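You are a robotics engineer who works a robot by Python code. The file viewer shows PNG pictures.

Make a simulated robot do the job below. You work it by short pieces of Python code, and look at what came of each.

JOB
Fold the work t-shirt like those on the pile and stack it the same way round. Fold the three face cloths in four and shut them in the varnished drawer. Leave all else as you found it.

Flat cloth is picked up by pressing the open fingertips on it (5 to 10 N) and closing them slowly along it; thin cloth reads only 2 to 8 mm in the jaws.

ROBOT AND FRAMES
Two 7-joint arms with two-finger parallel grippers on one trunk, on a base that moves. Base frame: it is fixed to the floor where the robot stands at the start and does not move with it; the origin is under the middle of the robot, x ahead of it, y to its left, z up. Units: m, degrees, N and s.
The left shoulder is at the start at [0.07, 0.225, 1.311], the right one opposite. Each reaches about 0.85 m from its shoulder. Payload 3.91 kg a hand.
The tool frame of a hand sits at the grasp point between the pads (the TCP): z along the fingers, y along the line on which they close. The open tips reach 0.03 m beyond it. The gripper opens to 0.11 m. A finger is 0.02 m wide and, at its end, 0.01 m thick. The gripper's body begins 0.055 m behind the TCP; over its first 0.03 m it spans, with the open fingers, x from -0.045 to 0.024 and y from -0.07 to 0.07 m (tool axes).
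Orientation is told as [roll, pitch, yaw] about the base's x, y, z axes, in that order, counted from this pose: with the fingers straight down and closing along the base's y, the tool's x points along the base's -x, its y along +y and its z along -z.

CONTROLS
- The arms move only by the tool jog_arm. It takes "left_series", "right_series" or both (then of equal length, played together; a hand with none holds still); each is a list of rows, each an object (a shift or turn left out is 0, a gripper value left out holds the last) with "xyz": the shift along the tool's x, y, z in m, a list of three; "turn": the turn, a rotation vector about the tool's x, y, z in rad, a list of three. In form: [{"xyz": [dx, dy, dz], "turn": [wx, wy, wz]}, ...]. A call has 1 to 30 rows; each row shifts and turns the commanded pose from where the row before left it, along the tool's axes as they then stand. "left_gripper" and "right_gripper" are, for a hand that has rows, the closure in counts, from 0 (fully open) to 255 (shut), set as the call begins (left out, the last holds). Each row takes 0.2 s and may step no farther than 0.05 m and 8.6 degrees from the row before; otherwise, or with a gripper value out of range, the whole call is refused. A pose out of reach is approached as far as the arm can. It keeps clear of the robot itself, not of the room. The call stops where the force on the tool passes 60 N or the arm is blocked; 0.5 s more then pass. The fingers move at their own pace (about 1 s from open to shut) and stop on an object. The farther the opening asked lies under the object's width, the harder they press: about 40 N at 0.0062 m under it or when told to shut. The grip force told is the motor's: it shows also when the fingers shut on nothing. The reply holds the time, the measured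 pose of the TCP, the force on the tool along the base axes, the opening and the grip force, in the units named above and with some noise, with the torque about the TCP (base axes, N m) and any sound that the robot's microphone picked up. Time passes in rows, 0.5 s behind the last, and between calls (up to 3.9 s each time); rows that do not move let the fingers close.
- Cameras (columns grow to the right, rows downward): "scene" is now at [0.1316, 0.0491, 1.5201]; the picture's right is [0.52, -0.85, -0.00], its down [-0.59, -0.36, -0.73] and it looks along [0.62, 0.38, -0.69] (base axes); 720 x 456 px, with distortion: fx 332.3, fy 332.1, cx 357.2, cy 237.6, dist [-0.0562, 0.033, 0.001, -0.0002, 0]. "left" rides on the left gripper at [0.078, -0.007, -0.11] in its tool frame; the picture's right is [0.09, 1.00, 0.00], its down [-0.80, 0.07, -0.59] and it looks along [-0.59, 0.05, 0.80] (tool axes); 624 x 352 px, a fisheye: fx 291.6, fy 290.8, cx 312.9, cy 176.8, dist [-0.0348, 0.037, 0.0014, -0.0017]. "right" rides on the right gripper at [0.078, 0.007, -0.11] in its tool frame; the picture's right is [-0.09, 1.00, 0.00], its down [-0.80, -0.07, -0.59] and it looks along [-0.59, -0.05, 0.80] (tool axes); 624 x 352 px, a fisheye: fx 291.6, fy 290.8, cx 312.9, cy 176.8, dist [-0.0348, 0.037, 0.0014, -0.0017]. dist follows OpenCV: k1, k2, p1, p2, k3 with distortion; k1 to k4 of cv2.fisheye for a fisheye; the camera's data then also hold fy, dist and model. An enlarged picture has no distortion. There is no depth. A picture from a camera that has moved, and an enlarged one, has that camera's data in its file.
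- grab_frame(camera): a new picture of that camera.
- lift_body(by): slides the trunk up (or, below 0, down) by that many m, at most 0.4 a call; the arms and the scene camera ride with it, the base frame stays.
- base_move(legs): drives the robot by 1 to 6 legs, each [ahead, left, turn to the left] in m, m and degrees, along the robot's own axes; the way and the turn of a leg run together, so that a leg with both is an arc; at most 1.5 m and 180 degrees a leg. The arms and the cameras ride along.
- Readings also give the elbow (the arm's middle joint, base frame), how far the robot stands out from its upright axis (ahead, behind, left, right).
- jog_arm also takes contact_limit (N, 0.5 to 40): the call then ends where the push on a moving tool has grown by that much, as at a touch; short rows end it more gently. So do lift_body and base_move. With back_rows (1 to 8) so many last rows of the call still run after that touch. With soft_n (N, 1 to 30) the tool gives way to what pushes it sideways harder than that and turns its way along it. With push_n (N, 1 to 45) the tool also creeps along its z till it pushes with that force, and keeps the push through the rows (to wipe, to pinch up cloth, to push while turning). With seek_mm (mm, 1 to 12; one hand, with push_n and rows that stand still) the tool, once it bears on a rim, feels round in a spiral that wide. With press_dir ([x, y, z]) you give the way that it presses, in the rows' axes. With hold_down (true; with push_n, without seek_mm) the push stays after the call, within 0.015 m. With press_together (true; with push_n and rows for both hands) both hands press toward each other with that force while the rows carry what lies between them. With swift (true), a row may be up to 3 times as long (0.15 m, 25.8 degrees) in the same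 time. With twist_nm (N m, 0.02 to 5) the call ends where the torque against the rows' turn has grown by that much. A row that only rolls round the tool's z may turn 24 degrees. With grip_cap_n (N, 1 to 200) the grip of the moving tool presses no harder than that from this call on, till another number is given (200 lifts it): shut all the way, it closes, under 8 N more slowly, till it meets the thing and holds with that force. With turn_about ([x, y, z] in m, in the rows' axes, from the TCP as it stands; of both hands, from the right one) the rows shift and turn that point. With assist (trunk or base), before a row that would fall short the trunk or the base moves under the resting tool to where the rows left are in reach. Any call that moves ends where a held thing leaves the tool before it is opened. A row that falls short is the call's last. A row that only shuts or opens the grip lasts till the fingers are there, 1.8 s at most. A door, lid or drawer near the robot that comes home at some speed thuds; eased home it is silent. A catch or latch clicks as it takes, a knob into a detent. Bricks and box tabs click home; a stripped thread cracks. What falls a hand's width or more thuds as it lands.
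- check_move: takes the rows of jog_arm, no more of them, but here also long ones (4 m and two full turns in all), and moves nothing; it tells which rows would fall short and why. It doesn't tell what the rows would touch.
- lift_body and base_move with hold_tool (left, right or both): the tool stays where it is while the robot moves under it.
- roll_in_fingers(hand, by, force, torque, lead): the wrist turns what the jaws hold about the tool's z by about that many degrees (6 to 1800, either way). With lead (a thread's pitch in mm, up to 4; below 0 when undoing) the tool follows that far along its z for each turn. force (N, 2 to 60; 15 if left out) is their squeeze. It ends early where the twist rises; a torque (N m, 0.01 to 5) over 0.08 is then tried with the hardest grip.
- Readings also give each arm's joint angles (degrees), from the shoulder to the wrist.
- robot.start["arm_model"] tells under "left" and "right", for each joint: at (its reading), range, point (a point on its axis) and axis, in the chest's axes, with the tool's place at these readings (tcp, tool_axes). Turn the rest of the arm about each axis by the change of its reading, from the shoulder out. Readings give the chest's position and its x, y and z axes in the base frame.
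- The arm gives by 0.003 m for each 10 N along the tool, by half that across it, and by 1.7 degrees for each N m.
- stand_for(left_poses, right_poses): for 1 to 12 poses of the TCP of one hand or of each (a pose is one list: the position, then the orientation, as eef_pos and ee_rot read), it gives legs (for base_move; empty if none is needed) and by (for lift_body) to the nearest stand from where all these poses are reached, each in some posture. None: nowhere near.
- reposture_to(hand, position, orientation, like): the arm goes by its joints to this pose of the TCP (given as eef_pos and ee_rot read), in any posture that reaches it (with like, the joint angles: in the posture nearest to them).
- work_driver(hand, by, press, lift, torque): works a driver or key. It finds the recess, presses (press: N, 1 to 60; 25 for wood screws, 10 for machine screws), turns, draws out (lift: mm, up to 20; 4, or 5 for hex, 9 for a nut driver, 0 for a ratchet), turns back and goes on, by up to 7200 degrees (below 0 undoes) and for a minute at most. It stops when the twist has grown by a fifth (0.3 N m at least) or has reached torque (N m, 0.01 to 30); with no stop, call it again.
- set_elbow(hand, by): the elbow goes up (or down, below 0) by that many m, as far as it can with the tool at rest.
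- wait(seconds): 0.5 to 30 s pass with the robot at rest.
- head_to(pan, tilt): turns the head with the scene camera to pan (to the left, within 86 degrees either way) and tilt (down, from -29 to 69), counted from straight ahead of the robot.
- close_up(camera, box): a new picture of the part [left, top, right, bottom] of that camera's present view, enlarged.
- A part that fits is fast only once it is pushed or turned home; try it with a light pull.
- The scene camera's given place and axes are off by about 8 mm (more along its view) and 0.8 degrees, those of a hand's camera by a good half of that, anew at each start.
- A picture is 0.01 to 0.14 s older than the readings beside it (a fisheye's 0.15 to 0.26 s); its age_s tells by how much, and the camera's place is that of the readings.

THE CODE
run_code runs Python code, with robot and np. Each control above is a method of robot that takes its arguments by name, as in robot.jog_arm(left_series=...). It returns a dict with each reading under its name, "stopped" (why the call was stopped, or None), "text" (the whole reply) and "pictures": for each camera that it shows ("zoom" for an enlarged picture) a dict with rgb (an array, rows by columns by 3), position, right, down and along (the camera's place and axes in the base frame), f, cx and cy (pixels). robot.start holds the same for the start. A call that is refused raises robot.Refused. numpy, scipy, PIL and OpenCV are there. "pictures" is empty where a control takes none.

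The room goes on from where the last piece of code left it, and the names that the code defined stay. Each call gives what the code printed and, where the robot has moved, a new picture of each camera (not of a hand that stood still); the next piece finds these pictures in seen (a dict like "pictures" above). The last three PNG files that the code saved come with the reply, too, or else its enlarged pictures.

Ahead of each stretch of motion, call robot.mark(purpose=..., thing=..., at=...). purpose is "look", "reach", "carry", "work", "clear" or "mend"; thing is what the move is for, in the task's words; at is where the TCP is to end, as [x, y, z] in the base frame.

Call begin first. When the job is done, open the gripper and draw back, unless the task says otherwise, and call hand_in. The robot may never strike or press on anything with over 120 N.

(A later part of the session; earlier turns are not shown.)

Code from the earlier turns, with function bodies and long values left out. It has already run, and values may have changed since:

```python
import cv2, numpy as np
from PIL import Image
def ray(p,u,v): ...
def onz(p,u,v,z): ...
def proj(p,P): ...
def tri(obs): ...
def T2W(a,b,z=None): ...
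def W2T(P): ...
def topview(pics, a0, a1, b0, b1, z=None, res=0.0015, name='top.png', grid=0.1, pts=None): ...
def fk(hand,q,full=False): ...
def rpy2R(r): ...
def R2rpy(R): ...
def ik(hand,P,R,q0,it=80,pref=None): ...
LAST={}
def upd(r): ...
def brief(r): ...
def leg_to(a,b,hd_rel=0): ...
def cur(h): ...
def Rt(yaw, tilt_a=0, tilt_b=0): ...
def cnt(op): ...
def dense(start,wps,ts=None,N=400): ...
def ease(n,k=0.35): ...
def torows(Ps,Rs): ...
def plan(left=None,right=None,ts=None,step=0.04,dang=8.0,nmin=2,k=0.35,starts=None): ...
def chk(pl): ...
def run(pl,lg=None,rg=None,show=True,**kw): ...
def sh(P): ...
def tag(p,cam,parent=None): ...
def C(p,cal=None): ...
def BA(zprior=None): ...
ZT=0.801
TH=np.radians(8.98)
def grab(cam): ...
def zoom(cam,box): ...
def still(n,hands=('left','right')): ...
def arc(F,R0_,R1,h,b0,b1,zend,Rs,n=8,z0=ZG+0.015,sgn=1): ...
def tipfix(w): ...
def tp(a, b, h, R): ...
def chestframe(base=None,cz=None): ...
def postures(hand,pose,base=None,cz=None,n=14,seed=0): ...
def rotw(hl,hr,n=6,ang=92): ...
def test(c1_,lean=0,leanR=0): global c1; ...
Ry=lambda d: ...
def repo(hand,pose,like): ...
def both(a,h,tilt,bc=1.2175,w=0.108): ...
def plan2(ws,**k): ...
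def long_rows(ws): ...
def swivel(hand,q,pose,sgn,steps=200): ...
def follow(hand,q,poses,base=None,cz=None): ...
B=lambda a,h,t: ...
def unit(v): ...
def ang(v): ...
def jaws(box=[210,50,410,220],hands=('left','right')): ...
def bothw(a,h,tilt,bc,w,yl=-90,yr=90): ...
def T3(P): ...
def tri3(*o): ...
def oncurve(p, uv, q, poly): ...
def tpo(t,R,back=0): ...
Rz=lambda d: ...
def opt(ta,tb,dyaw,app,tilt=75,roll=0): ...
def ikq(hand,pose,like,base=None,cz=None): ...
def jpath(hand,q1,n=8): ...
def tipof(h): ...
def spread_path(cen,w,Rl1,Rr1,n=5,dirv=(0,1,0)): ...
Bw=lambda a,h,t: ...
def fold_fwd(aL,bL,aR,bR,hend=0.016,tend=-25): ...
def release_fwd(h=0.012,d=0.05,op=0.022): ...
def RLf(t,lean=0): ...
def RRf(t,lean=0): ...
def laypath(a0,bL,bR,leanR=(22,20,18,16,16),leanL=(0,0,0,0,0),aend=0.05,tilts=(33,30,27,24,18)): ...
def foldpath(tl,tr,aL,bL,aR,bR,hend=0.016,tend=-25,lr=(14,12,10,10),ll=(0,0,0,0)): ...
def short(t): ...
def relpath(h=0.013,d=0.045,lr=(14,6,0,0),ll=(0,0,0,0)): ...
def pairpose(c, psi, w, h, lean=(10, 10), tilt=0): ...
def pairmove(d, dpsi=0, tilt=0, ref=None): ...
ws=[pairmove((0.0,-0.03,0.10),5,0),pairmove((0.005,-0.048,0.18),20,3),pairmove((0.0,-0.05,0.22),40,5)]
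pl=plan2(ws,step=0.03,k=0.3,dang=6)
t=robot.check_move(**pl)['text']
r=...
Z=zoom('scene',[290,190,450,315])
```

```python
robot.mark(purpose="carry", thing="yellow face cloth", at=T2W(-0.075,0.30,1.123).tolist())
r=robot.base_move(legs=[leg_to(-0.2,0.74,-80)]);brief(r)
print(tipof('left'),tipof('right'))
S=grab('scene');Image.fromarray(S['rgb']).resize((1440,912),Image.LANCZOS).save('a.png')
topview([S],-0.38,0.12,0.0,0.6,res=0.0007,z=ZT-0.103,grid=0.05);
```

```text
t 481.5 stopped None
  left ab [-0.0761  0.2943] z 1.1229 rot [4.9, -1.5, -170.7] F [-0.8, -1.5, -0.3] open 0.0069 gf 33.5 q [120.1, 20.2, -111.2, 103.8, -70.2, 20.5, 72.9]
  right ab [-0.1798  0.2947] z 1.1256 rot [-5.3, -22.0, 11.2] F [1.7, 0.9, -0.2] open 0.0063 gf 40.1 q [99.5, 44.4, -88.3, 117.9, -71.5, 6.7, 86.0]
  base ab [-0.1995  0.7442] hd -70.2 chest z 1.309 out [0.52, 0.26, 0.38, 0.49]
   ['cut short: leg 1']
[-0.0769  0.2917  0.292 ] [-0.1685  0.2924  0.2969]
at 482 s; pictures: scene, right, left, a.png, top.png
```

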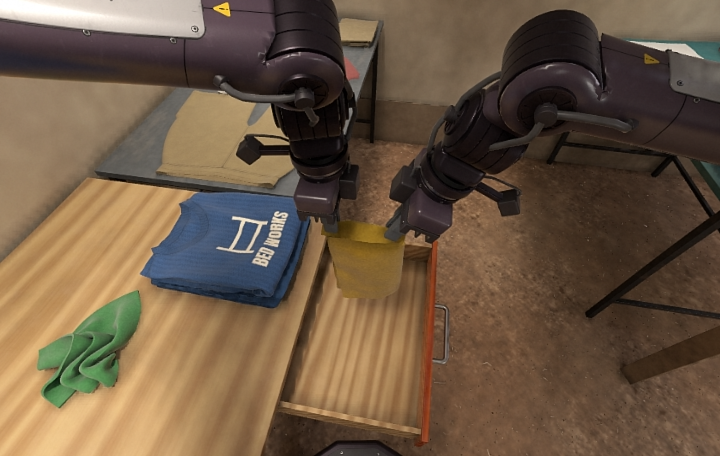

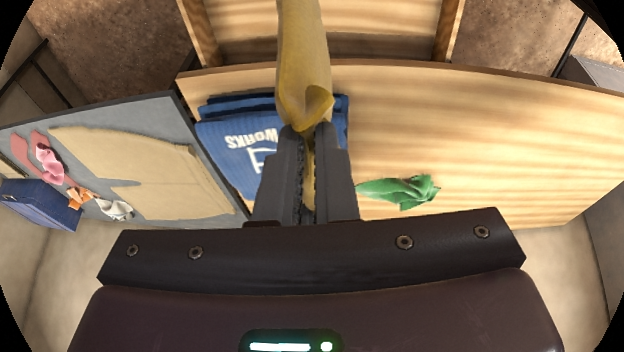

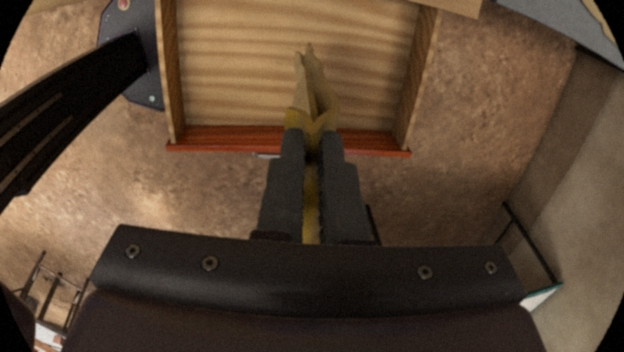

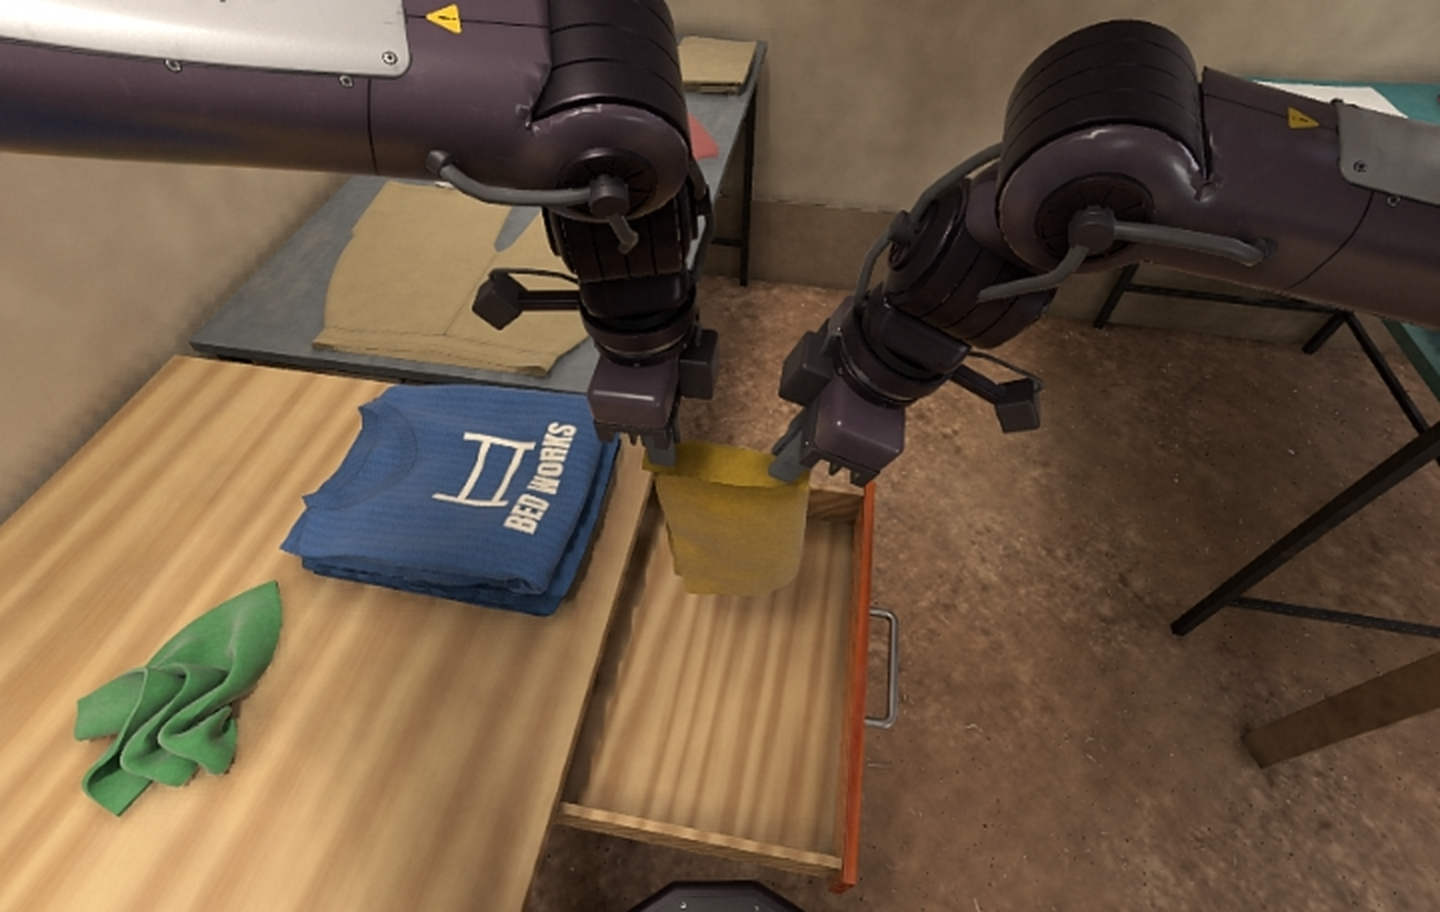

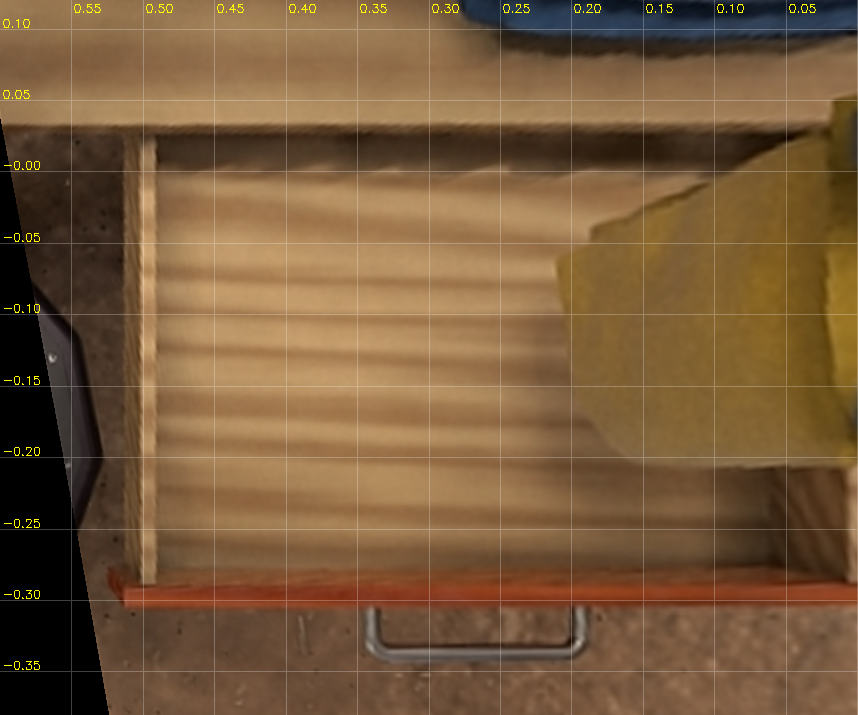

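```python
HF=-0.103
def dpath(pts,ac=-0.122,w=0.092,lean=(2,22),dh=0.004,psi=-90):
    return [pairpose((ac,b),psi,w,(HF+H,HF+H+dh),lean,t) for b,H,t in pts]
ws=dpath([(0.39,0.33,8),(0.42,0.265,12),(0.385,0.22,12),(0.32,0.165,10),(0.25,0.115,4),(0.205,0.105,0)])
pl=plan2(ws,step=0.026,k=0.2);t=robot.check_move(**pl)['text'];print(len(pl['left_series']),short(t))
back=dpath([(0.255,0.11,5),(0.305,0.085,10),(0.335,0.05,12),(0.345,0.022,10)])
print(short(robot.check_move(**plan2(ws+back,step=0.04,k=0.02))['text']))
```

```text
24 every row is in reach
every row is in reach
at 483 s; pictures: scene
```

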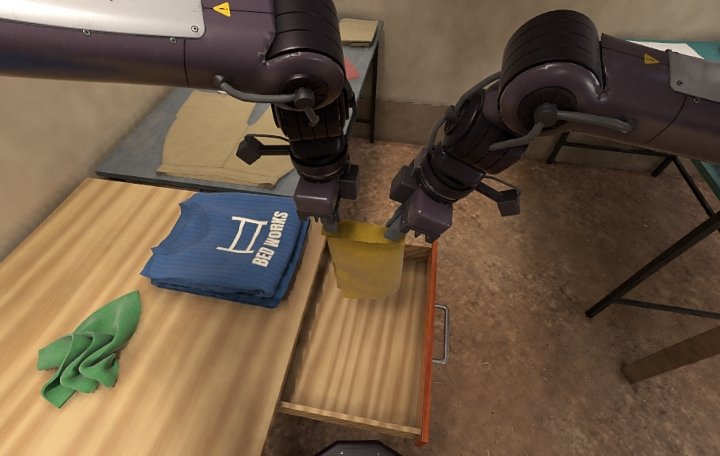

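```python
w1=dpath([(0.39,0.33,8),(0.42,0.275,10)])
pl=plan2(w1,step=0.022,k=0.4);t=robot.check_move(**pl)['text'];print(len(pl['left_series']),short(t))
robot.mark(purpose="carry", thing="yellow face cloth", at=w1[-1][0][0].tolist())
r=run(pl)
Lp=grab('left');Rp=grab('right');S=zoom('scene',[270,270,470,430]);Image.fromarray(S['rgb']).save('a.png')
Rz_=zoom('right',[200,0,420,200]);Lz_=zoom('left',[200,0,420,200]);Image.fromarray(np.hstack([Lz_['rgb'],Rz_['rgb']])).save('b.png')
```

```text
12 every row is in reach
t 487.0 stopped None
  left ab [-0.0746  0.4251] z 1.002 rot [9.9, -2.1, -171.2] F [0.0, -0.8, -0.6] open 0.0069 gf 33.5 q [108.2, 25.2, -117.6, 131.5, -62.8, -10.2, 91.4]
  right ab [-0.1794  0.4239] z 1.0046 rot [-10.7, -21.7, 13.0] F [0.6, 2.4, 1.7] open 0.0063 gf 40.3 q [84.4, 41.8, -100.1, 137.8, -63.0, -27.5, 97.1]
  base ab [-0.1995  0.7442] hd -70.2 chest z 1.3087 out [0.41, 0.26, 0.41, 0.48]
   ["left joints allow a turn about the tool's z of: [270.0, -80.0]", "right joints allow a turn about the tool's z of: [80.0, -280.0]"]
at 487 s; pictures: scene, right, left, a.png, b.png
```

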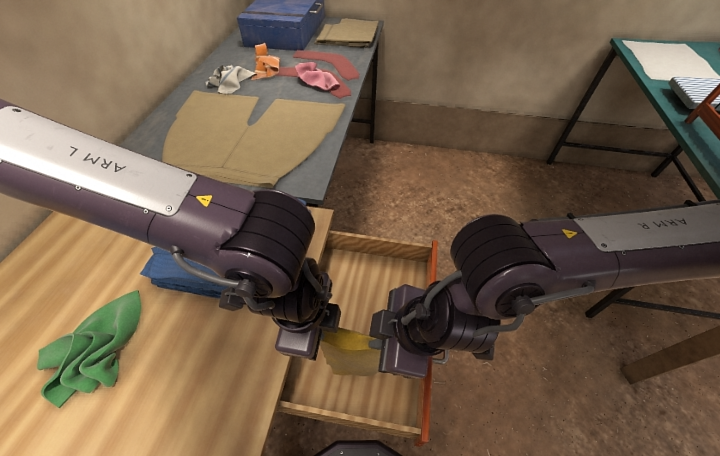

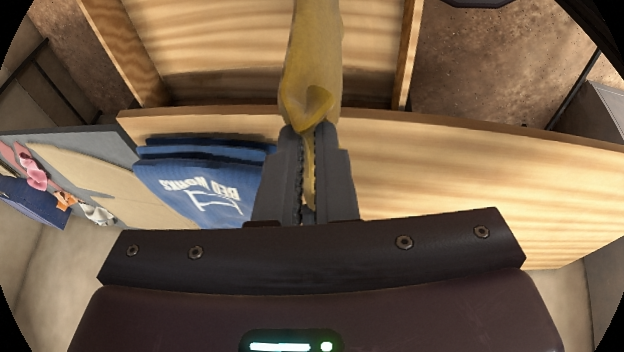

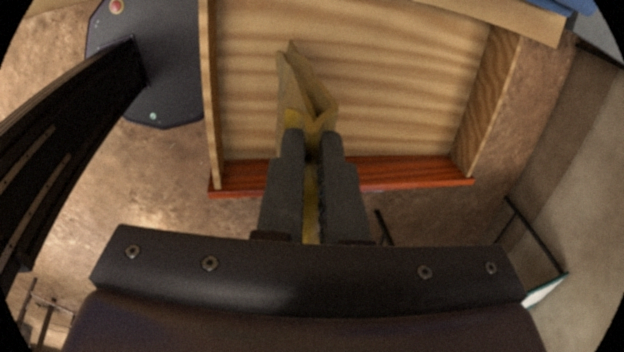

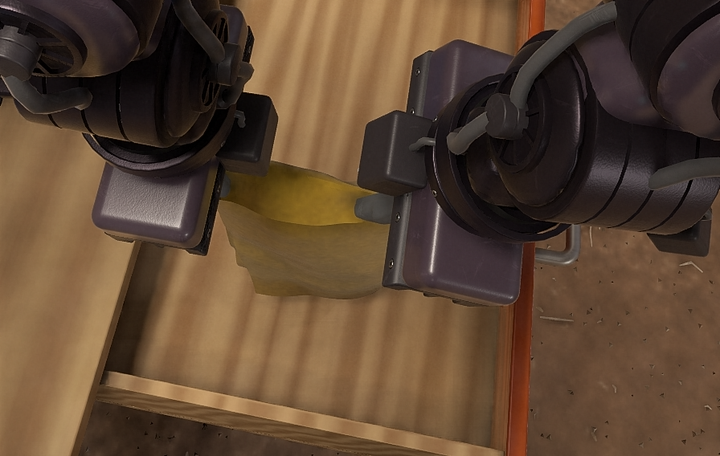

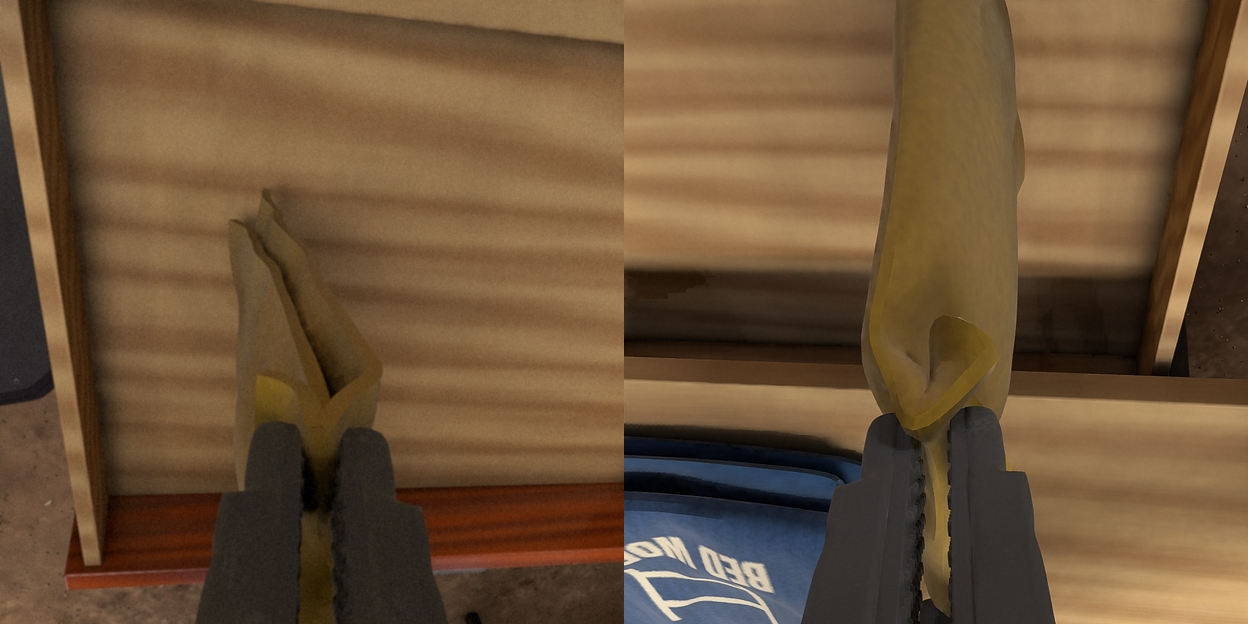

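```python
tri3((S,256,293),(Lz_,231,221))
print(T3(onz(Rz_,1080-624,352,ZT+HF)),T3(onz(Rz_,700-624,340,ZT+HF)),T3(onz(Rz_,1138-624,356,ZT+HF)))
Z=zoom('right',[150,90,420,125]);im=np.clip(Z['rgb'].astype(float)*2.5,0,255).astype(np.uint8);Image.fromarray(im).resize((im.shape[1]*2,im.shape[0]*2)).save('a.png');print(im.shape)
```

```text
[-0.0848  0.4237 -0.0611] err [0.0004 0.0004]
[ 0.0647  0.462  -0.103 ] [ 0.067   0.1635 -0.103 ] [ 0.0664  0.5036 -0.103 ]
(624, 624, 3)
at 487 s; pictures: a.png
```

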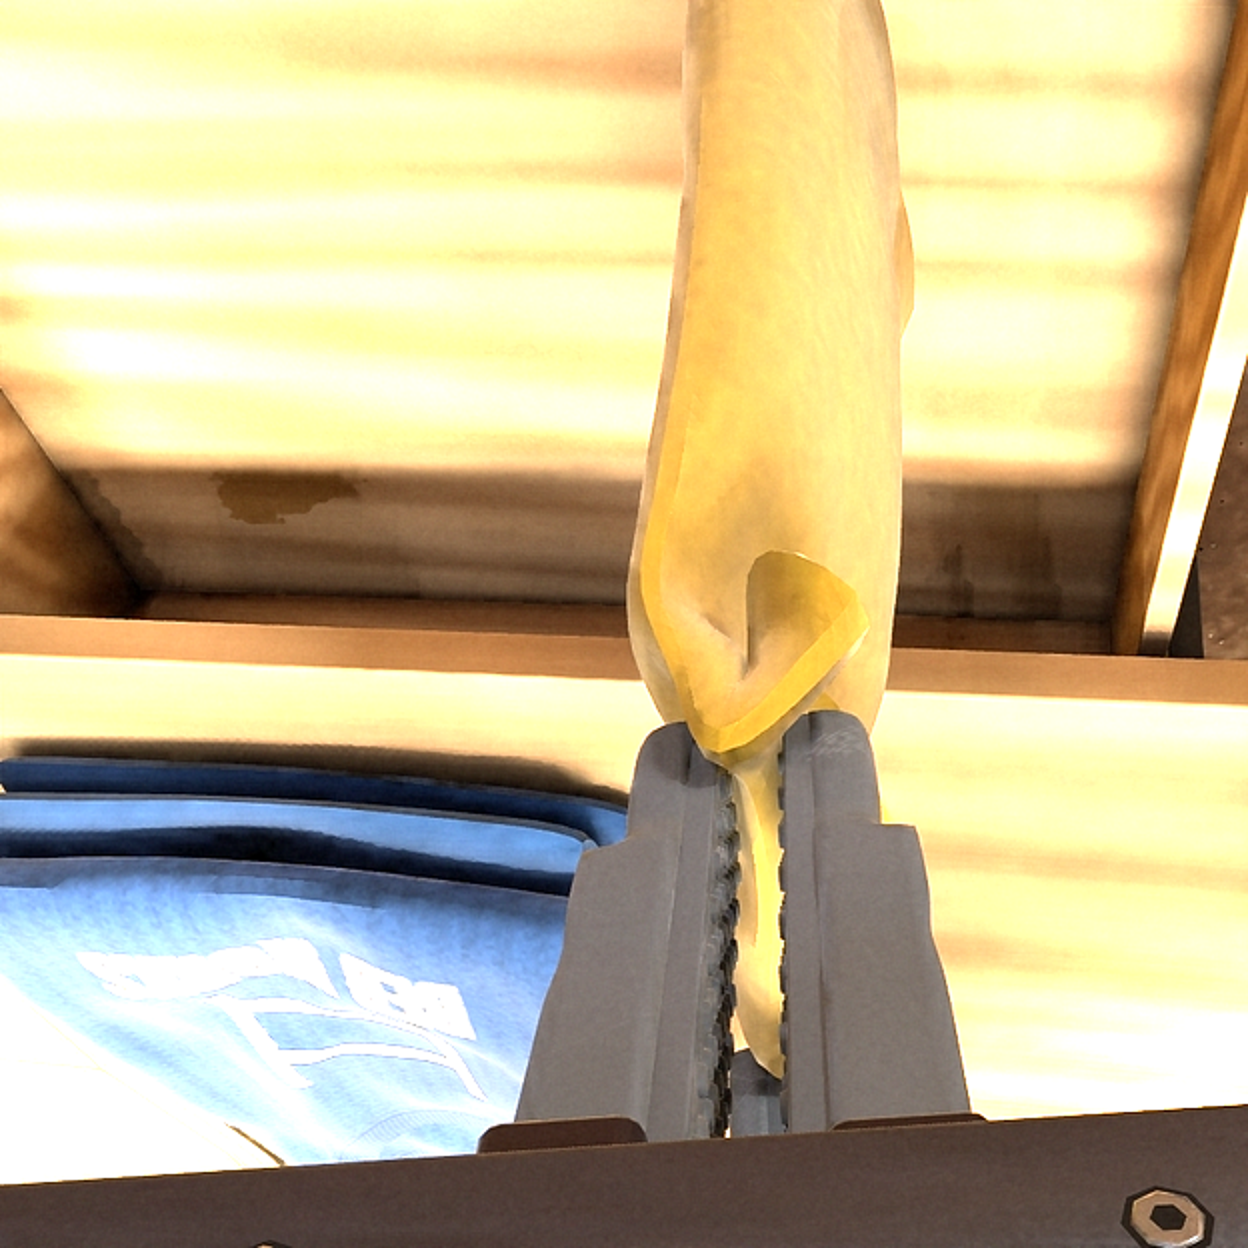

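```python
ws=dpath([(0.408,0.243,11),(0.378,0.21,11),(0.32,0.158,9),(0.25,0.112,4),(0.208,0.10,0)])
pl=plan2(ws,step=0.02,k=0.25);t=robot.check_move(**pl)['text'];print(len(pl['left_series']),short(t))
if 'every row' in t:
    robot.mark(purpose="work", thing="yellow face cloth", at=ws[-1][0][0].tolist())
    r=run(pl)
    S=zoom('scene',[270,255,470,420]);Image.fromarray(S['rgb']).save('a.png')
    topview([S],-0.3,0.02,0.1,0.52,res=0.0005,z=ZT+HF+0.006,grid=0.05)
    Rz_=zoom('right',[120,0,520,260]);Lz_=zoom('left',[100,0,500,260]);Image.fromarray(np.hstack([Lz_['rgb'],Rz_['rgb']])).save('b.png')
```

```text
18 every row is in reach
t 492.1 stopped None
  left ab [-0.0749  0.2069] z 0.8286 rot [0.2, -1.9, -171.1] F [-1.2, -2.7, -0.7] open 0.0069 gf 32.6 q [80.3, -1.9, -126.1, 50.6, -53.5, 14.5, 49.6]
  right ab [-0.1794  0.207 ] z 0.8299 rot [-0.2, -21.8, 9.0] F [1.7, 1.6, -2.9] open 0.0059 gf 40.1 q [71.3, 28.1, -105.8, 73.0, -43.5, 3.3, 54.9]
  base ab [-0.1995  0.7441] hd -70.2 chest z 1.3089 out [0.61, 0.26, 0.29, 0.43]
   ["left joints allow a turn about the tool's z of: [240.0, -240.0]", "right joints allow a turn about the tool's z of: [190.0, -250.0]"]
at 492 s; pictures: scene, right, left, a.png, top.png, b.png
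```

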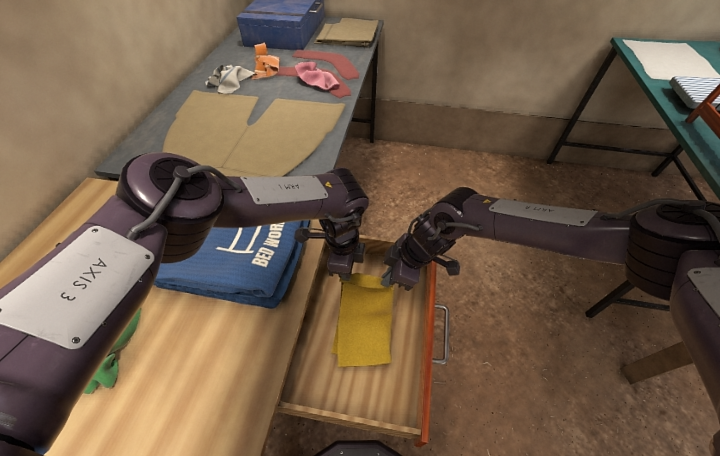

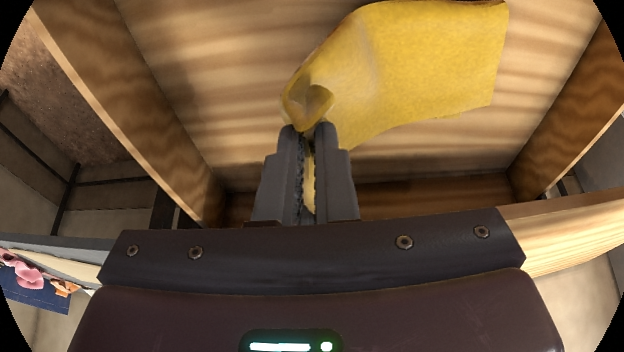

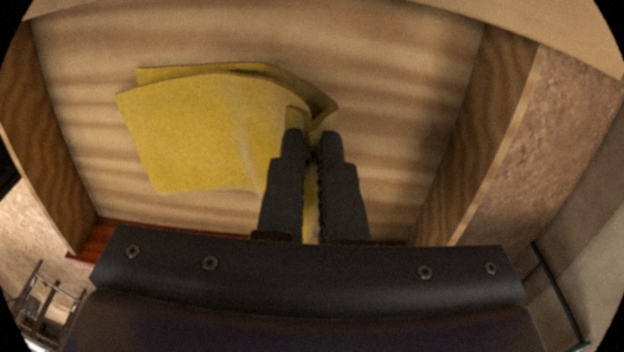

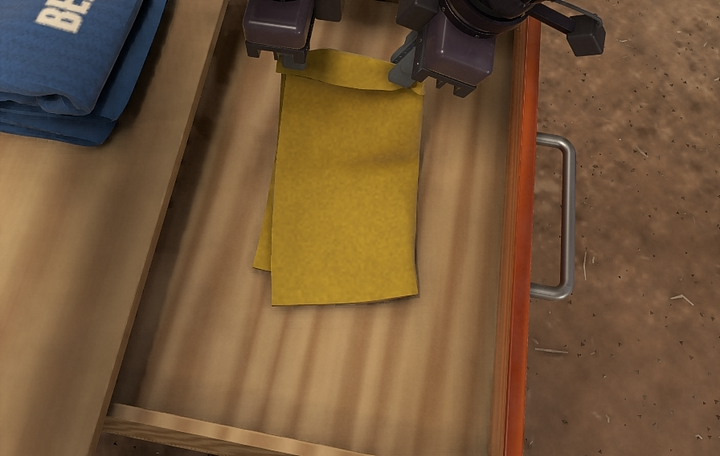

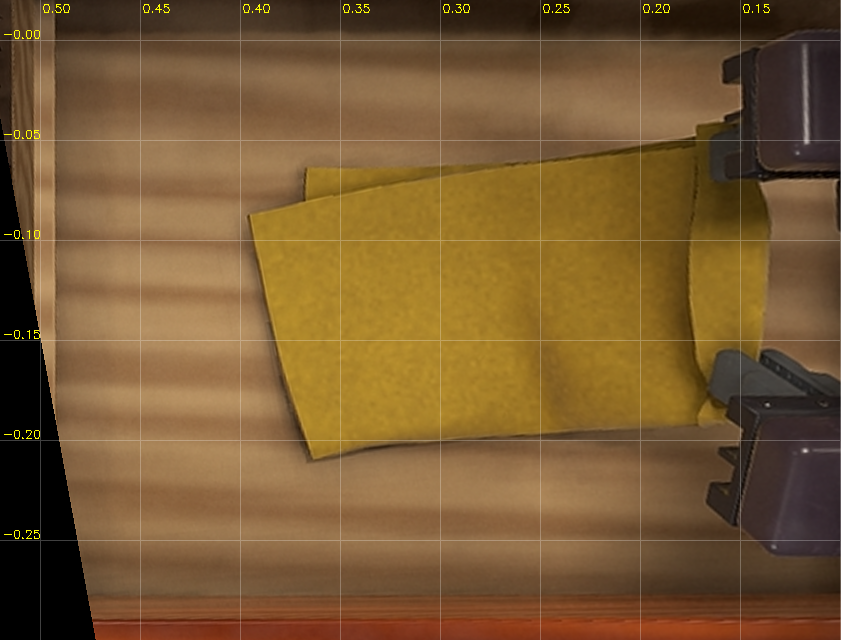

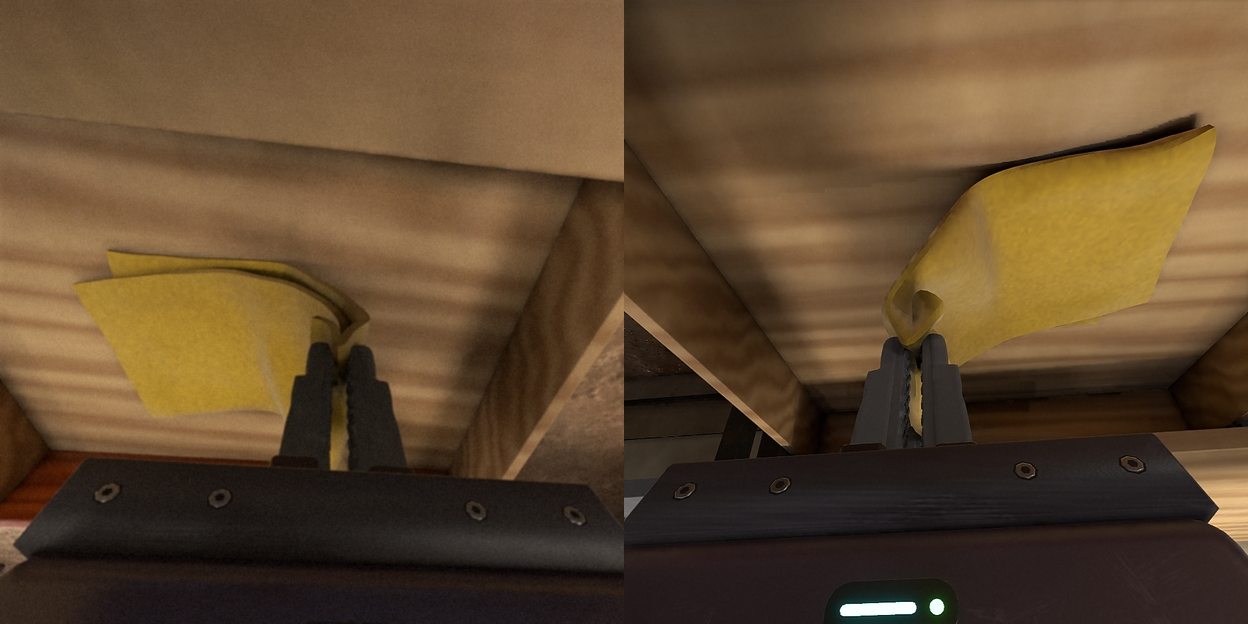

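```python
for tl_ in (0,8,15):
    ws=dpath([(0.175,0.068,tl_*0.5),(0.145,0.04,tl_)])
    pl=plan2(ws,step=0.018,k=0.3);t=robot.check_move(**pl)['text'];print(tl_,len(pl['left_series']),short(t))
    if 'every row' in t:break
if 'every row' in t:
    robot.mark(purpose="work", thing="yellow face cloth", at=ws[-1][0][0].tolist())
    r=run(pl)
    S=zoom('scene',[270,240,470,400])
    topview([S],-0.3,0.02,0.06,0.48,res=0.0005,z=ZT+HF+0.006,grid=0.05)
    Rz_=zoom('right',[120,0,560,260]);Lz_=zoom('left',[60,0,500,260]);Image.fromarray(np.hstack([Lz_['rgb'],Rz_['rgb']])).save('b.png')
```

```text
0 7 left hand would fall short: row 6, 7 (row 6: the arm is stretched; short by 0.007 m and 0.0 deg
8 6 every row is in reach
t 497.6 stopped None
  left ab [-0.075   0.1493] z 0.7679 rot [7.9, -1.9, -171.3] F [1.1, -1.9, -1.5] open 0.0066 gf 32.8 q [48.3, -9.6, -33.2, 19.2, -29.6, -52.9, -44.3]
  right ab [-0.1795  0.1493] z 0.7692 rot [-8.3, -22.0, 12.2] F [0.1, 2.8, 1.4] open 0.0059 gf 39.7 q [65.5, 18.1, -109.7, 51.1, -33.0, 7.4, 46.5]
  base ab [-0.1995  0.7441] hd -70.2 chest z 1.3088 out [0.66, 0.26, 0.29, 0.38]
   ["left joints allow a turn about the tool's z of: [130.0, -70.0]", "right joints allow a turn about the tool's z of: [240.0, -250.0]"]
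at 498 s; pictures: scene, right, left, top.png, b.png
```

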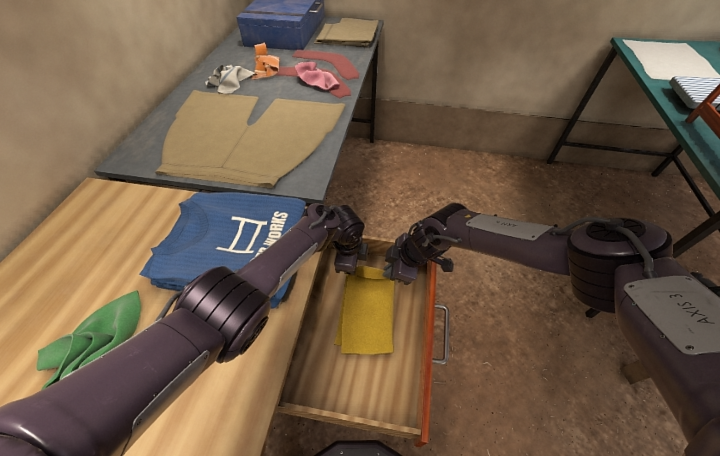

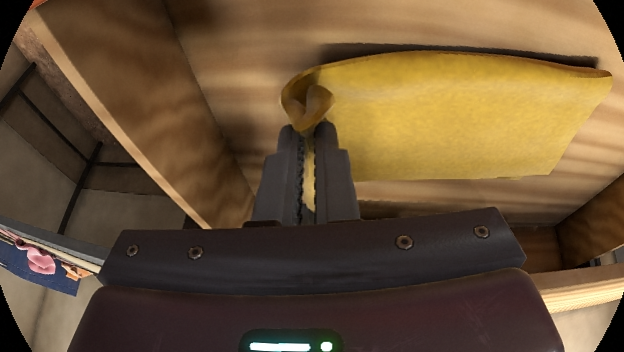

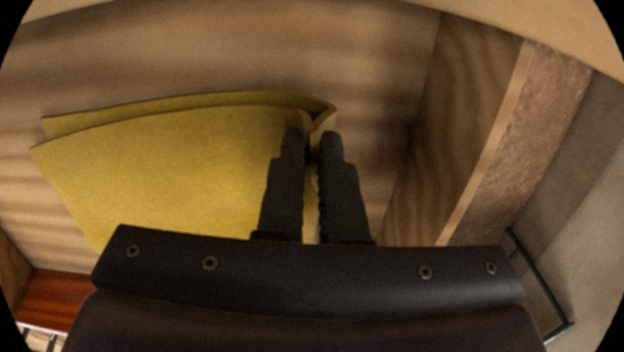

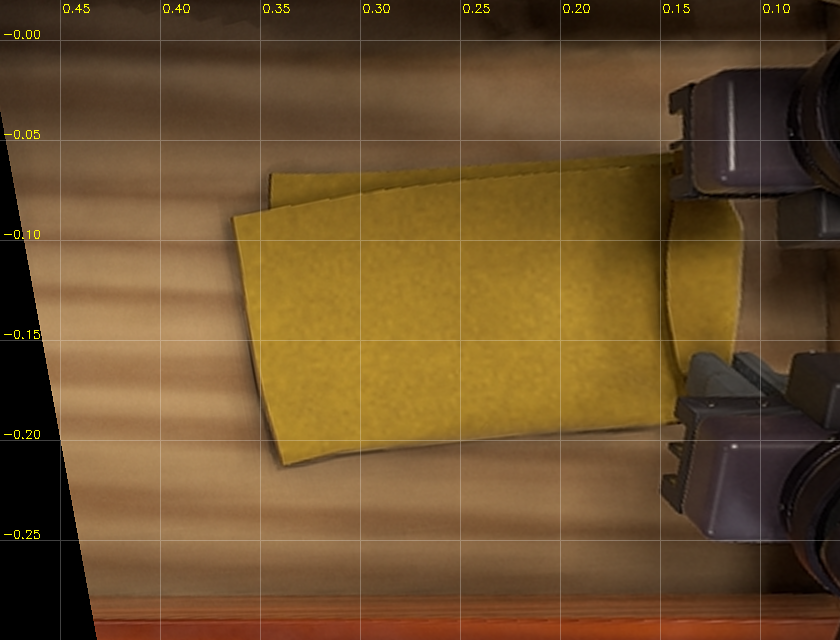

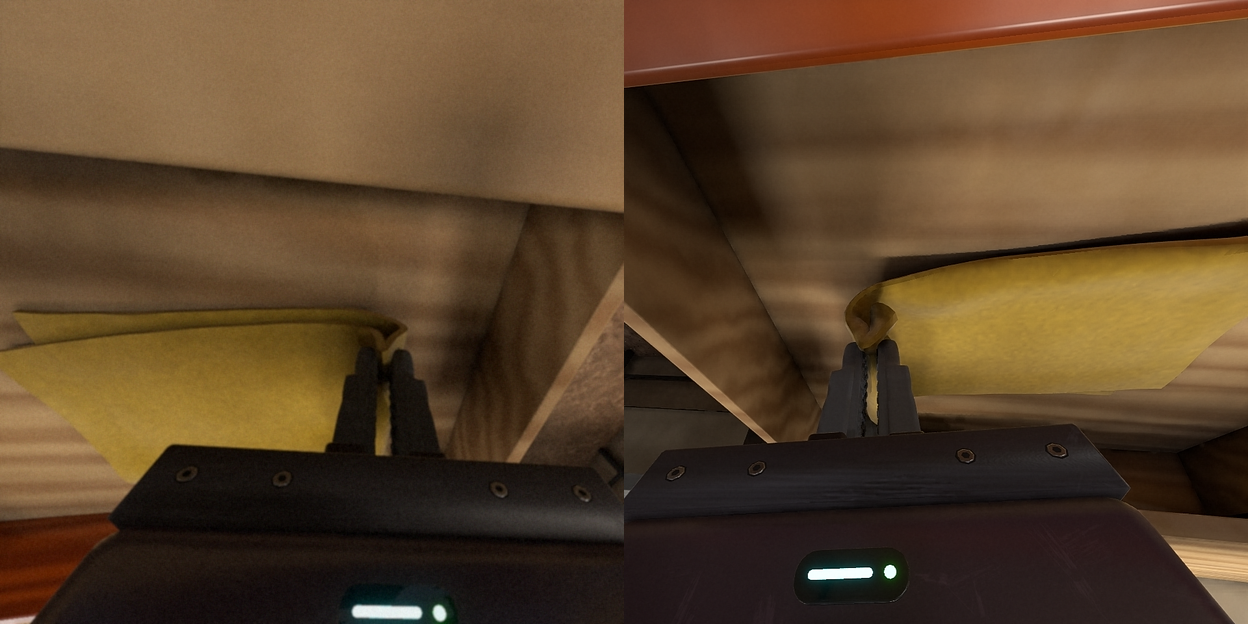

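```python
def dpath2(pts,w=0.092,lean=(2,22),dh=0.004):
    return [pairpose((a,b),ps,w,(HF+H,HF+H+dh),lean,t) for a,b,H,t,ps in pts]
ws=dpath2([(-0.124,0.168,0.083,8,-89),(-0.128,0.215,0.102,8,-87),(-0.132,0.26,0.086,10,-85.5),(-0.135,0.287,0.054,12,-85),(-0.136,0.296,0.028,12,-85)])
pl=plan2(ws,step=0.02,k=0.25);t=robot.check_move(**pl)['text'];print(len(pl['left_series']),short(t))
P,R=ws[-1][1];print('right cam',T3(P+R@[0.078,0.007,-0.11]));P,R=ws[-1][0];print('left cam',T3(P+R@[0.078,-0.007,-0.11]))
if 'every row' in t:
    robot.mark(purpose="work", thing="yellow face cloth", at=ws[-1][0][0].tolist())
    r=run(pl)
    S=zoom('scene',[270,240,470,400])
    topview([S],-0.3,0.02,0.06,0.48,res=0.0005,z=ZT+HF+0.006,grid=0.05)
    jaws([170,20,450,220])
```

```text
15 every row is in reach
right cam [-0.3085  0.3088  0.0259]
left cam [-0.0107  0.3425  0.0577]
t 501.7 stopped None
  left ab [-0.0896  0.3071] z 0.7553 rot [12.1, -1.9, -166.5] F [-1.9, -1.2, -1.9] open 0.0066 gf 33.3 q [17.1, 13.0, -45.3, 77.2, -36.9, -64.5, -15.5]
  right ab [-0.1932  0.2971] z 0.7568 rot [-13.3, -21.6, 18.8] F [-0.1, 1.7, 0.8] open 0.0059 gf 40.0 q [61.7, 34.0, -114.6, 87.2, -21.4, -16.7, 45.0]
  base ab [-0.1995  0.7442] hd -70.2 chest z 1.3086 out [0.5, 0.26, 0.36, 0.46]
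   ["left joints allow a turn about the tool's z of: [250.0, -140.0]", "right joints allow a turn about the tool's z of: [230.0, -240.0]"]
at 502 s; pictures: scene, right, left, top.png, b.png
```

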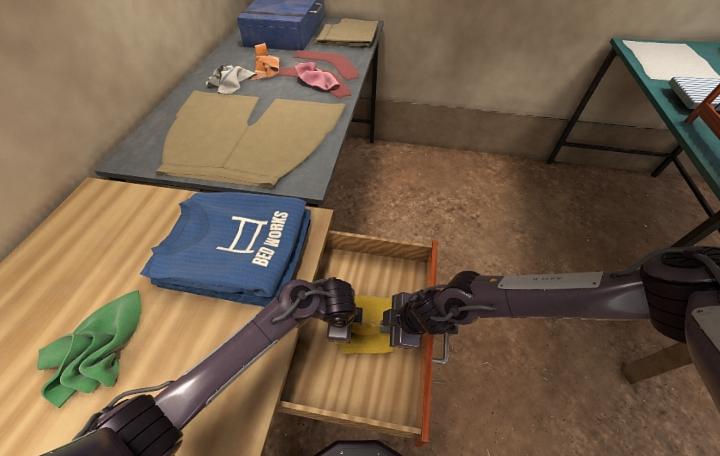

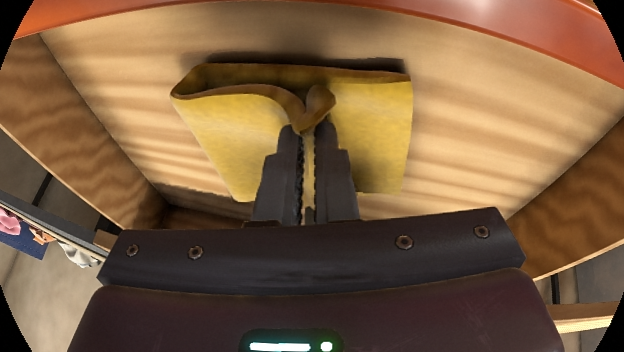

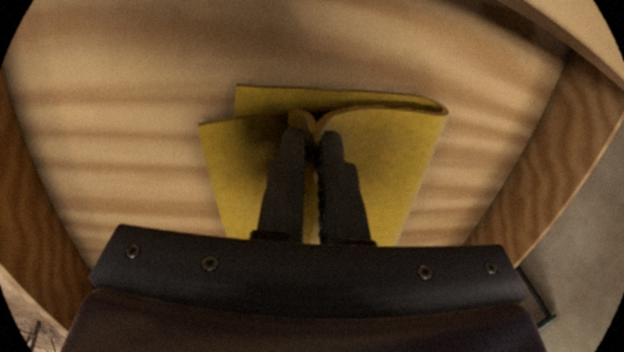

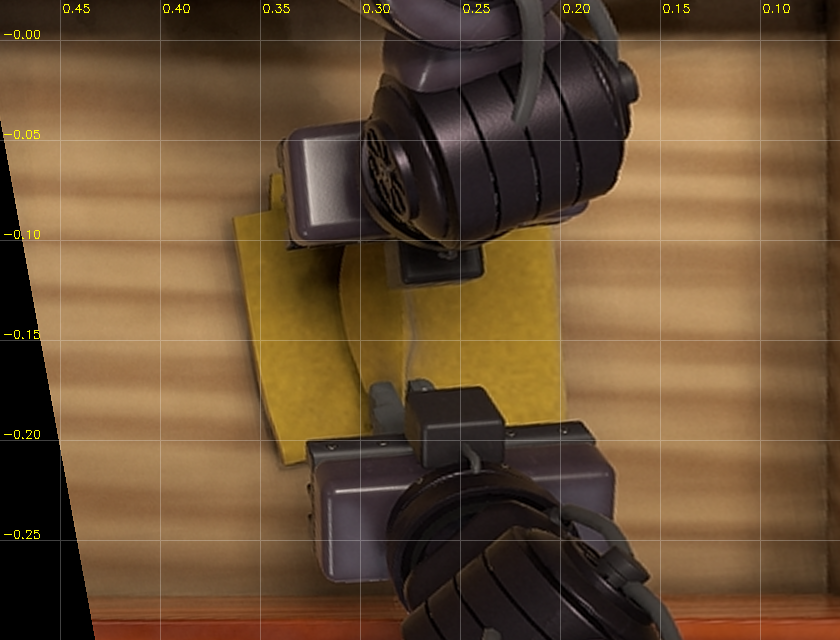

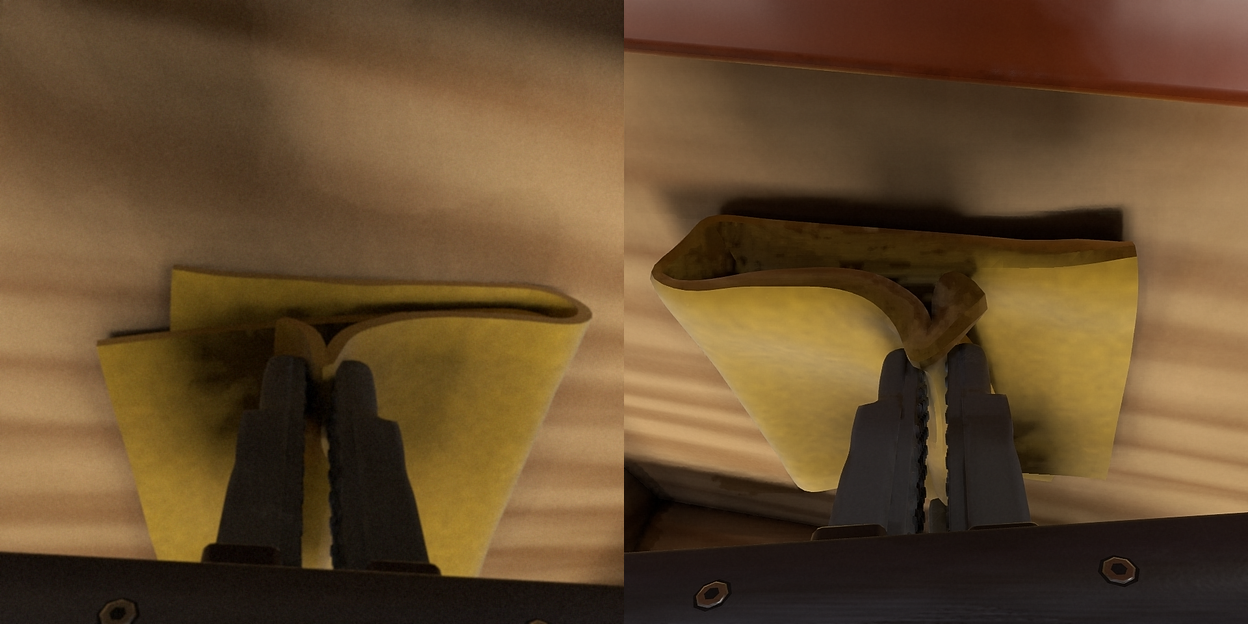

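```python
ws=dpath2([(-0.135,0.304,0.024,8,-85)])
r=run(plan2(ws,nmin=3,k=0.3),show=False)
ws=dpath2([(-0.136,0.318,0.024,4,-85)])
robot.mark(purpose="clear", thing="yellow face cloth", at=ws[-1][0][0].tolist())
pl=plan2(ws,nmin=6,k=0.4)
r=run(pl,lg=cnt(0.042),rg=cnt(0.042))
jaws([170,20,450,220])
```

```text
t 504.2 stopped None
  left ab [-0.0894  0.3247] z 0.7521 rot [4.0, -1.8, -166.0] F [-1.0, -3.2, -1.0] open 0.0416 gf 0.0 q [14.3, 7.0, -35.0, 73.6, -46.4, -71.3, -16.6]
  right ab [-0.1933  0.3149] z 0.7537 rot [-4.3, -21.9, 15.4] F [0.8, 1.3, -2.0] open 0.0422 gf 0.1 q [62.4, 32.4, -114.0, 85.1, -28.1, -9.9, 50.1]
  base ab [-0.1995  0.7441] hd -70.2 chest z 1.3091 out [0.49, 0.26, 0.32, 0.45]
   ["left joints allow a turn about the tool's z of: [250.0, -150.0]", "right joints allow a turn about the tool's z of: [220.0, -240.0]"]
at 504 s; pictures: scene, right, left, b.png
```

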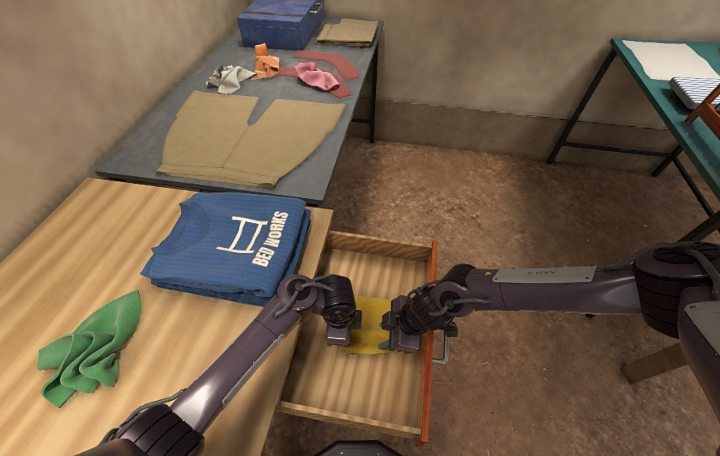

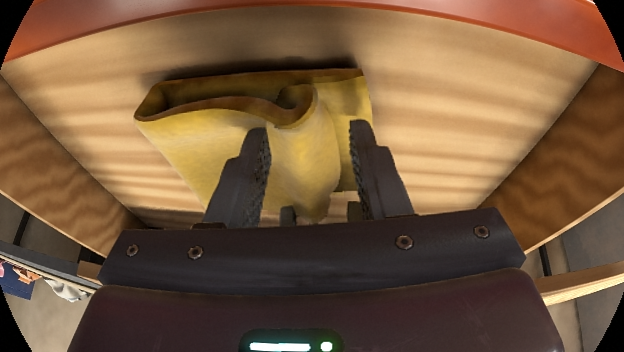

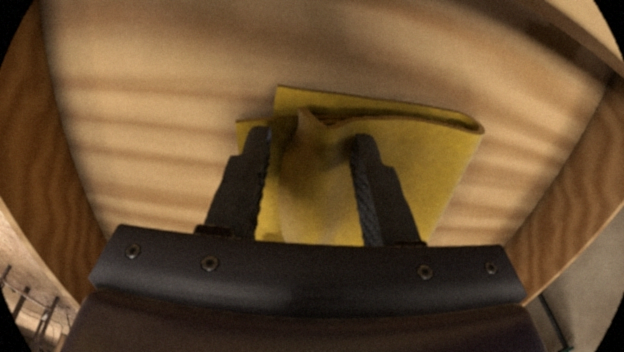

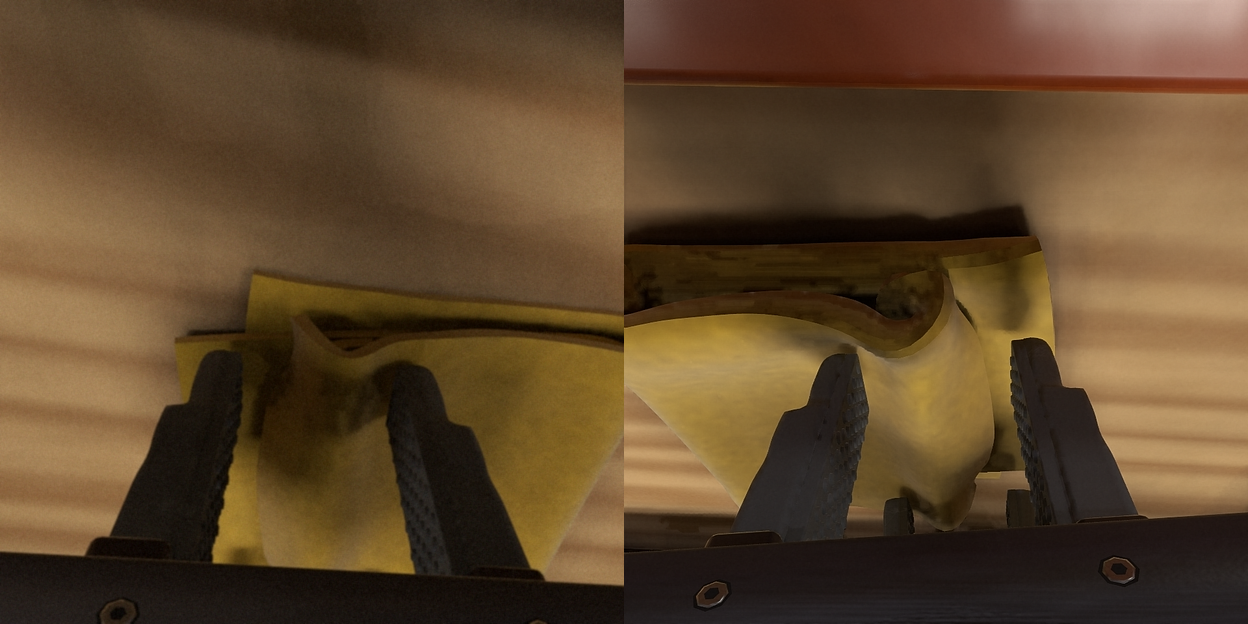

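```python
def ona(p,u,v,a):
    o,d=ray(p,u,v);n=np.array([np.cos(TH),np.sin(TH),0]);P0=T2W(a,0,0);return T3(o+d*((P0-o)@n)/(d@n))-[0,0,HF]
Rz_=zoom('right',[240,45,390,160]);Lz_=zoom('left',[220,65,380,180]);Image.fromarray(np.hstack([Lz_['rgb'],Rz_['rgb']])).save('b.png')
S=zoom('scene',[330,290,410,365]);Image.fromarray(S['rgb']).save('a.png')
```

```text
at 504 s; pictures: b.png, a.png
```

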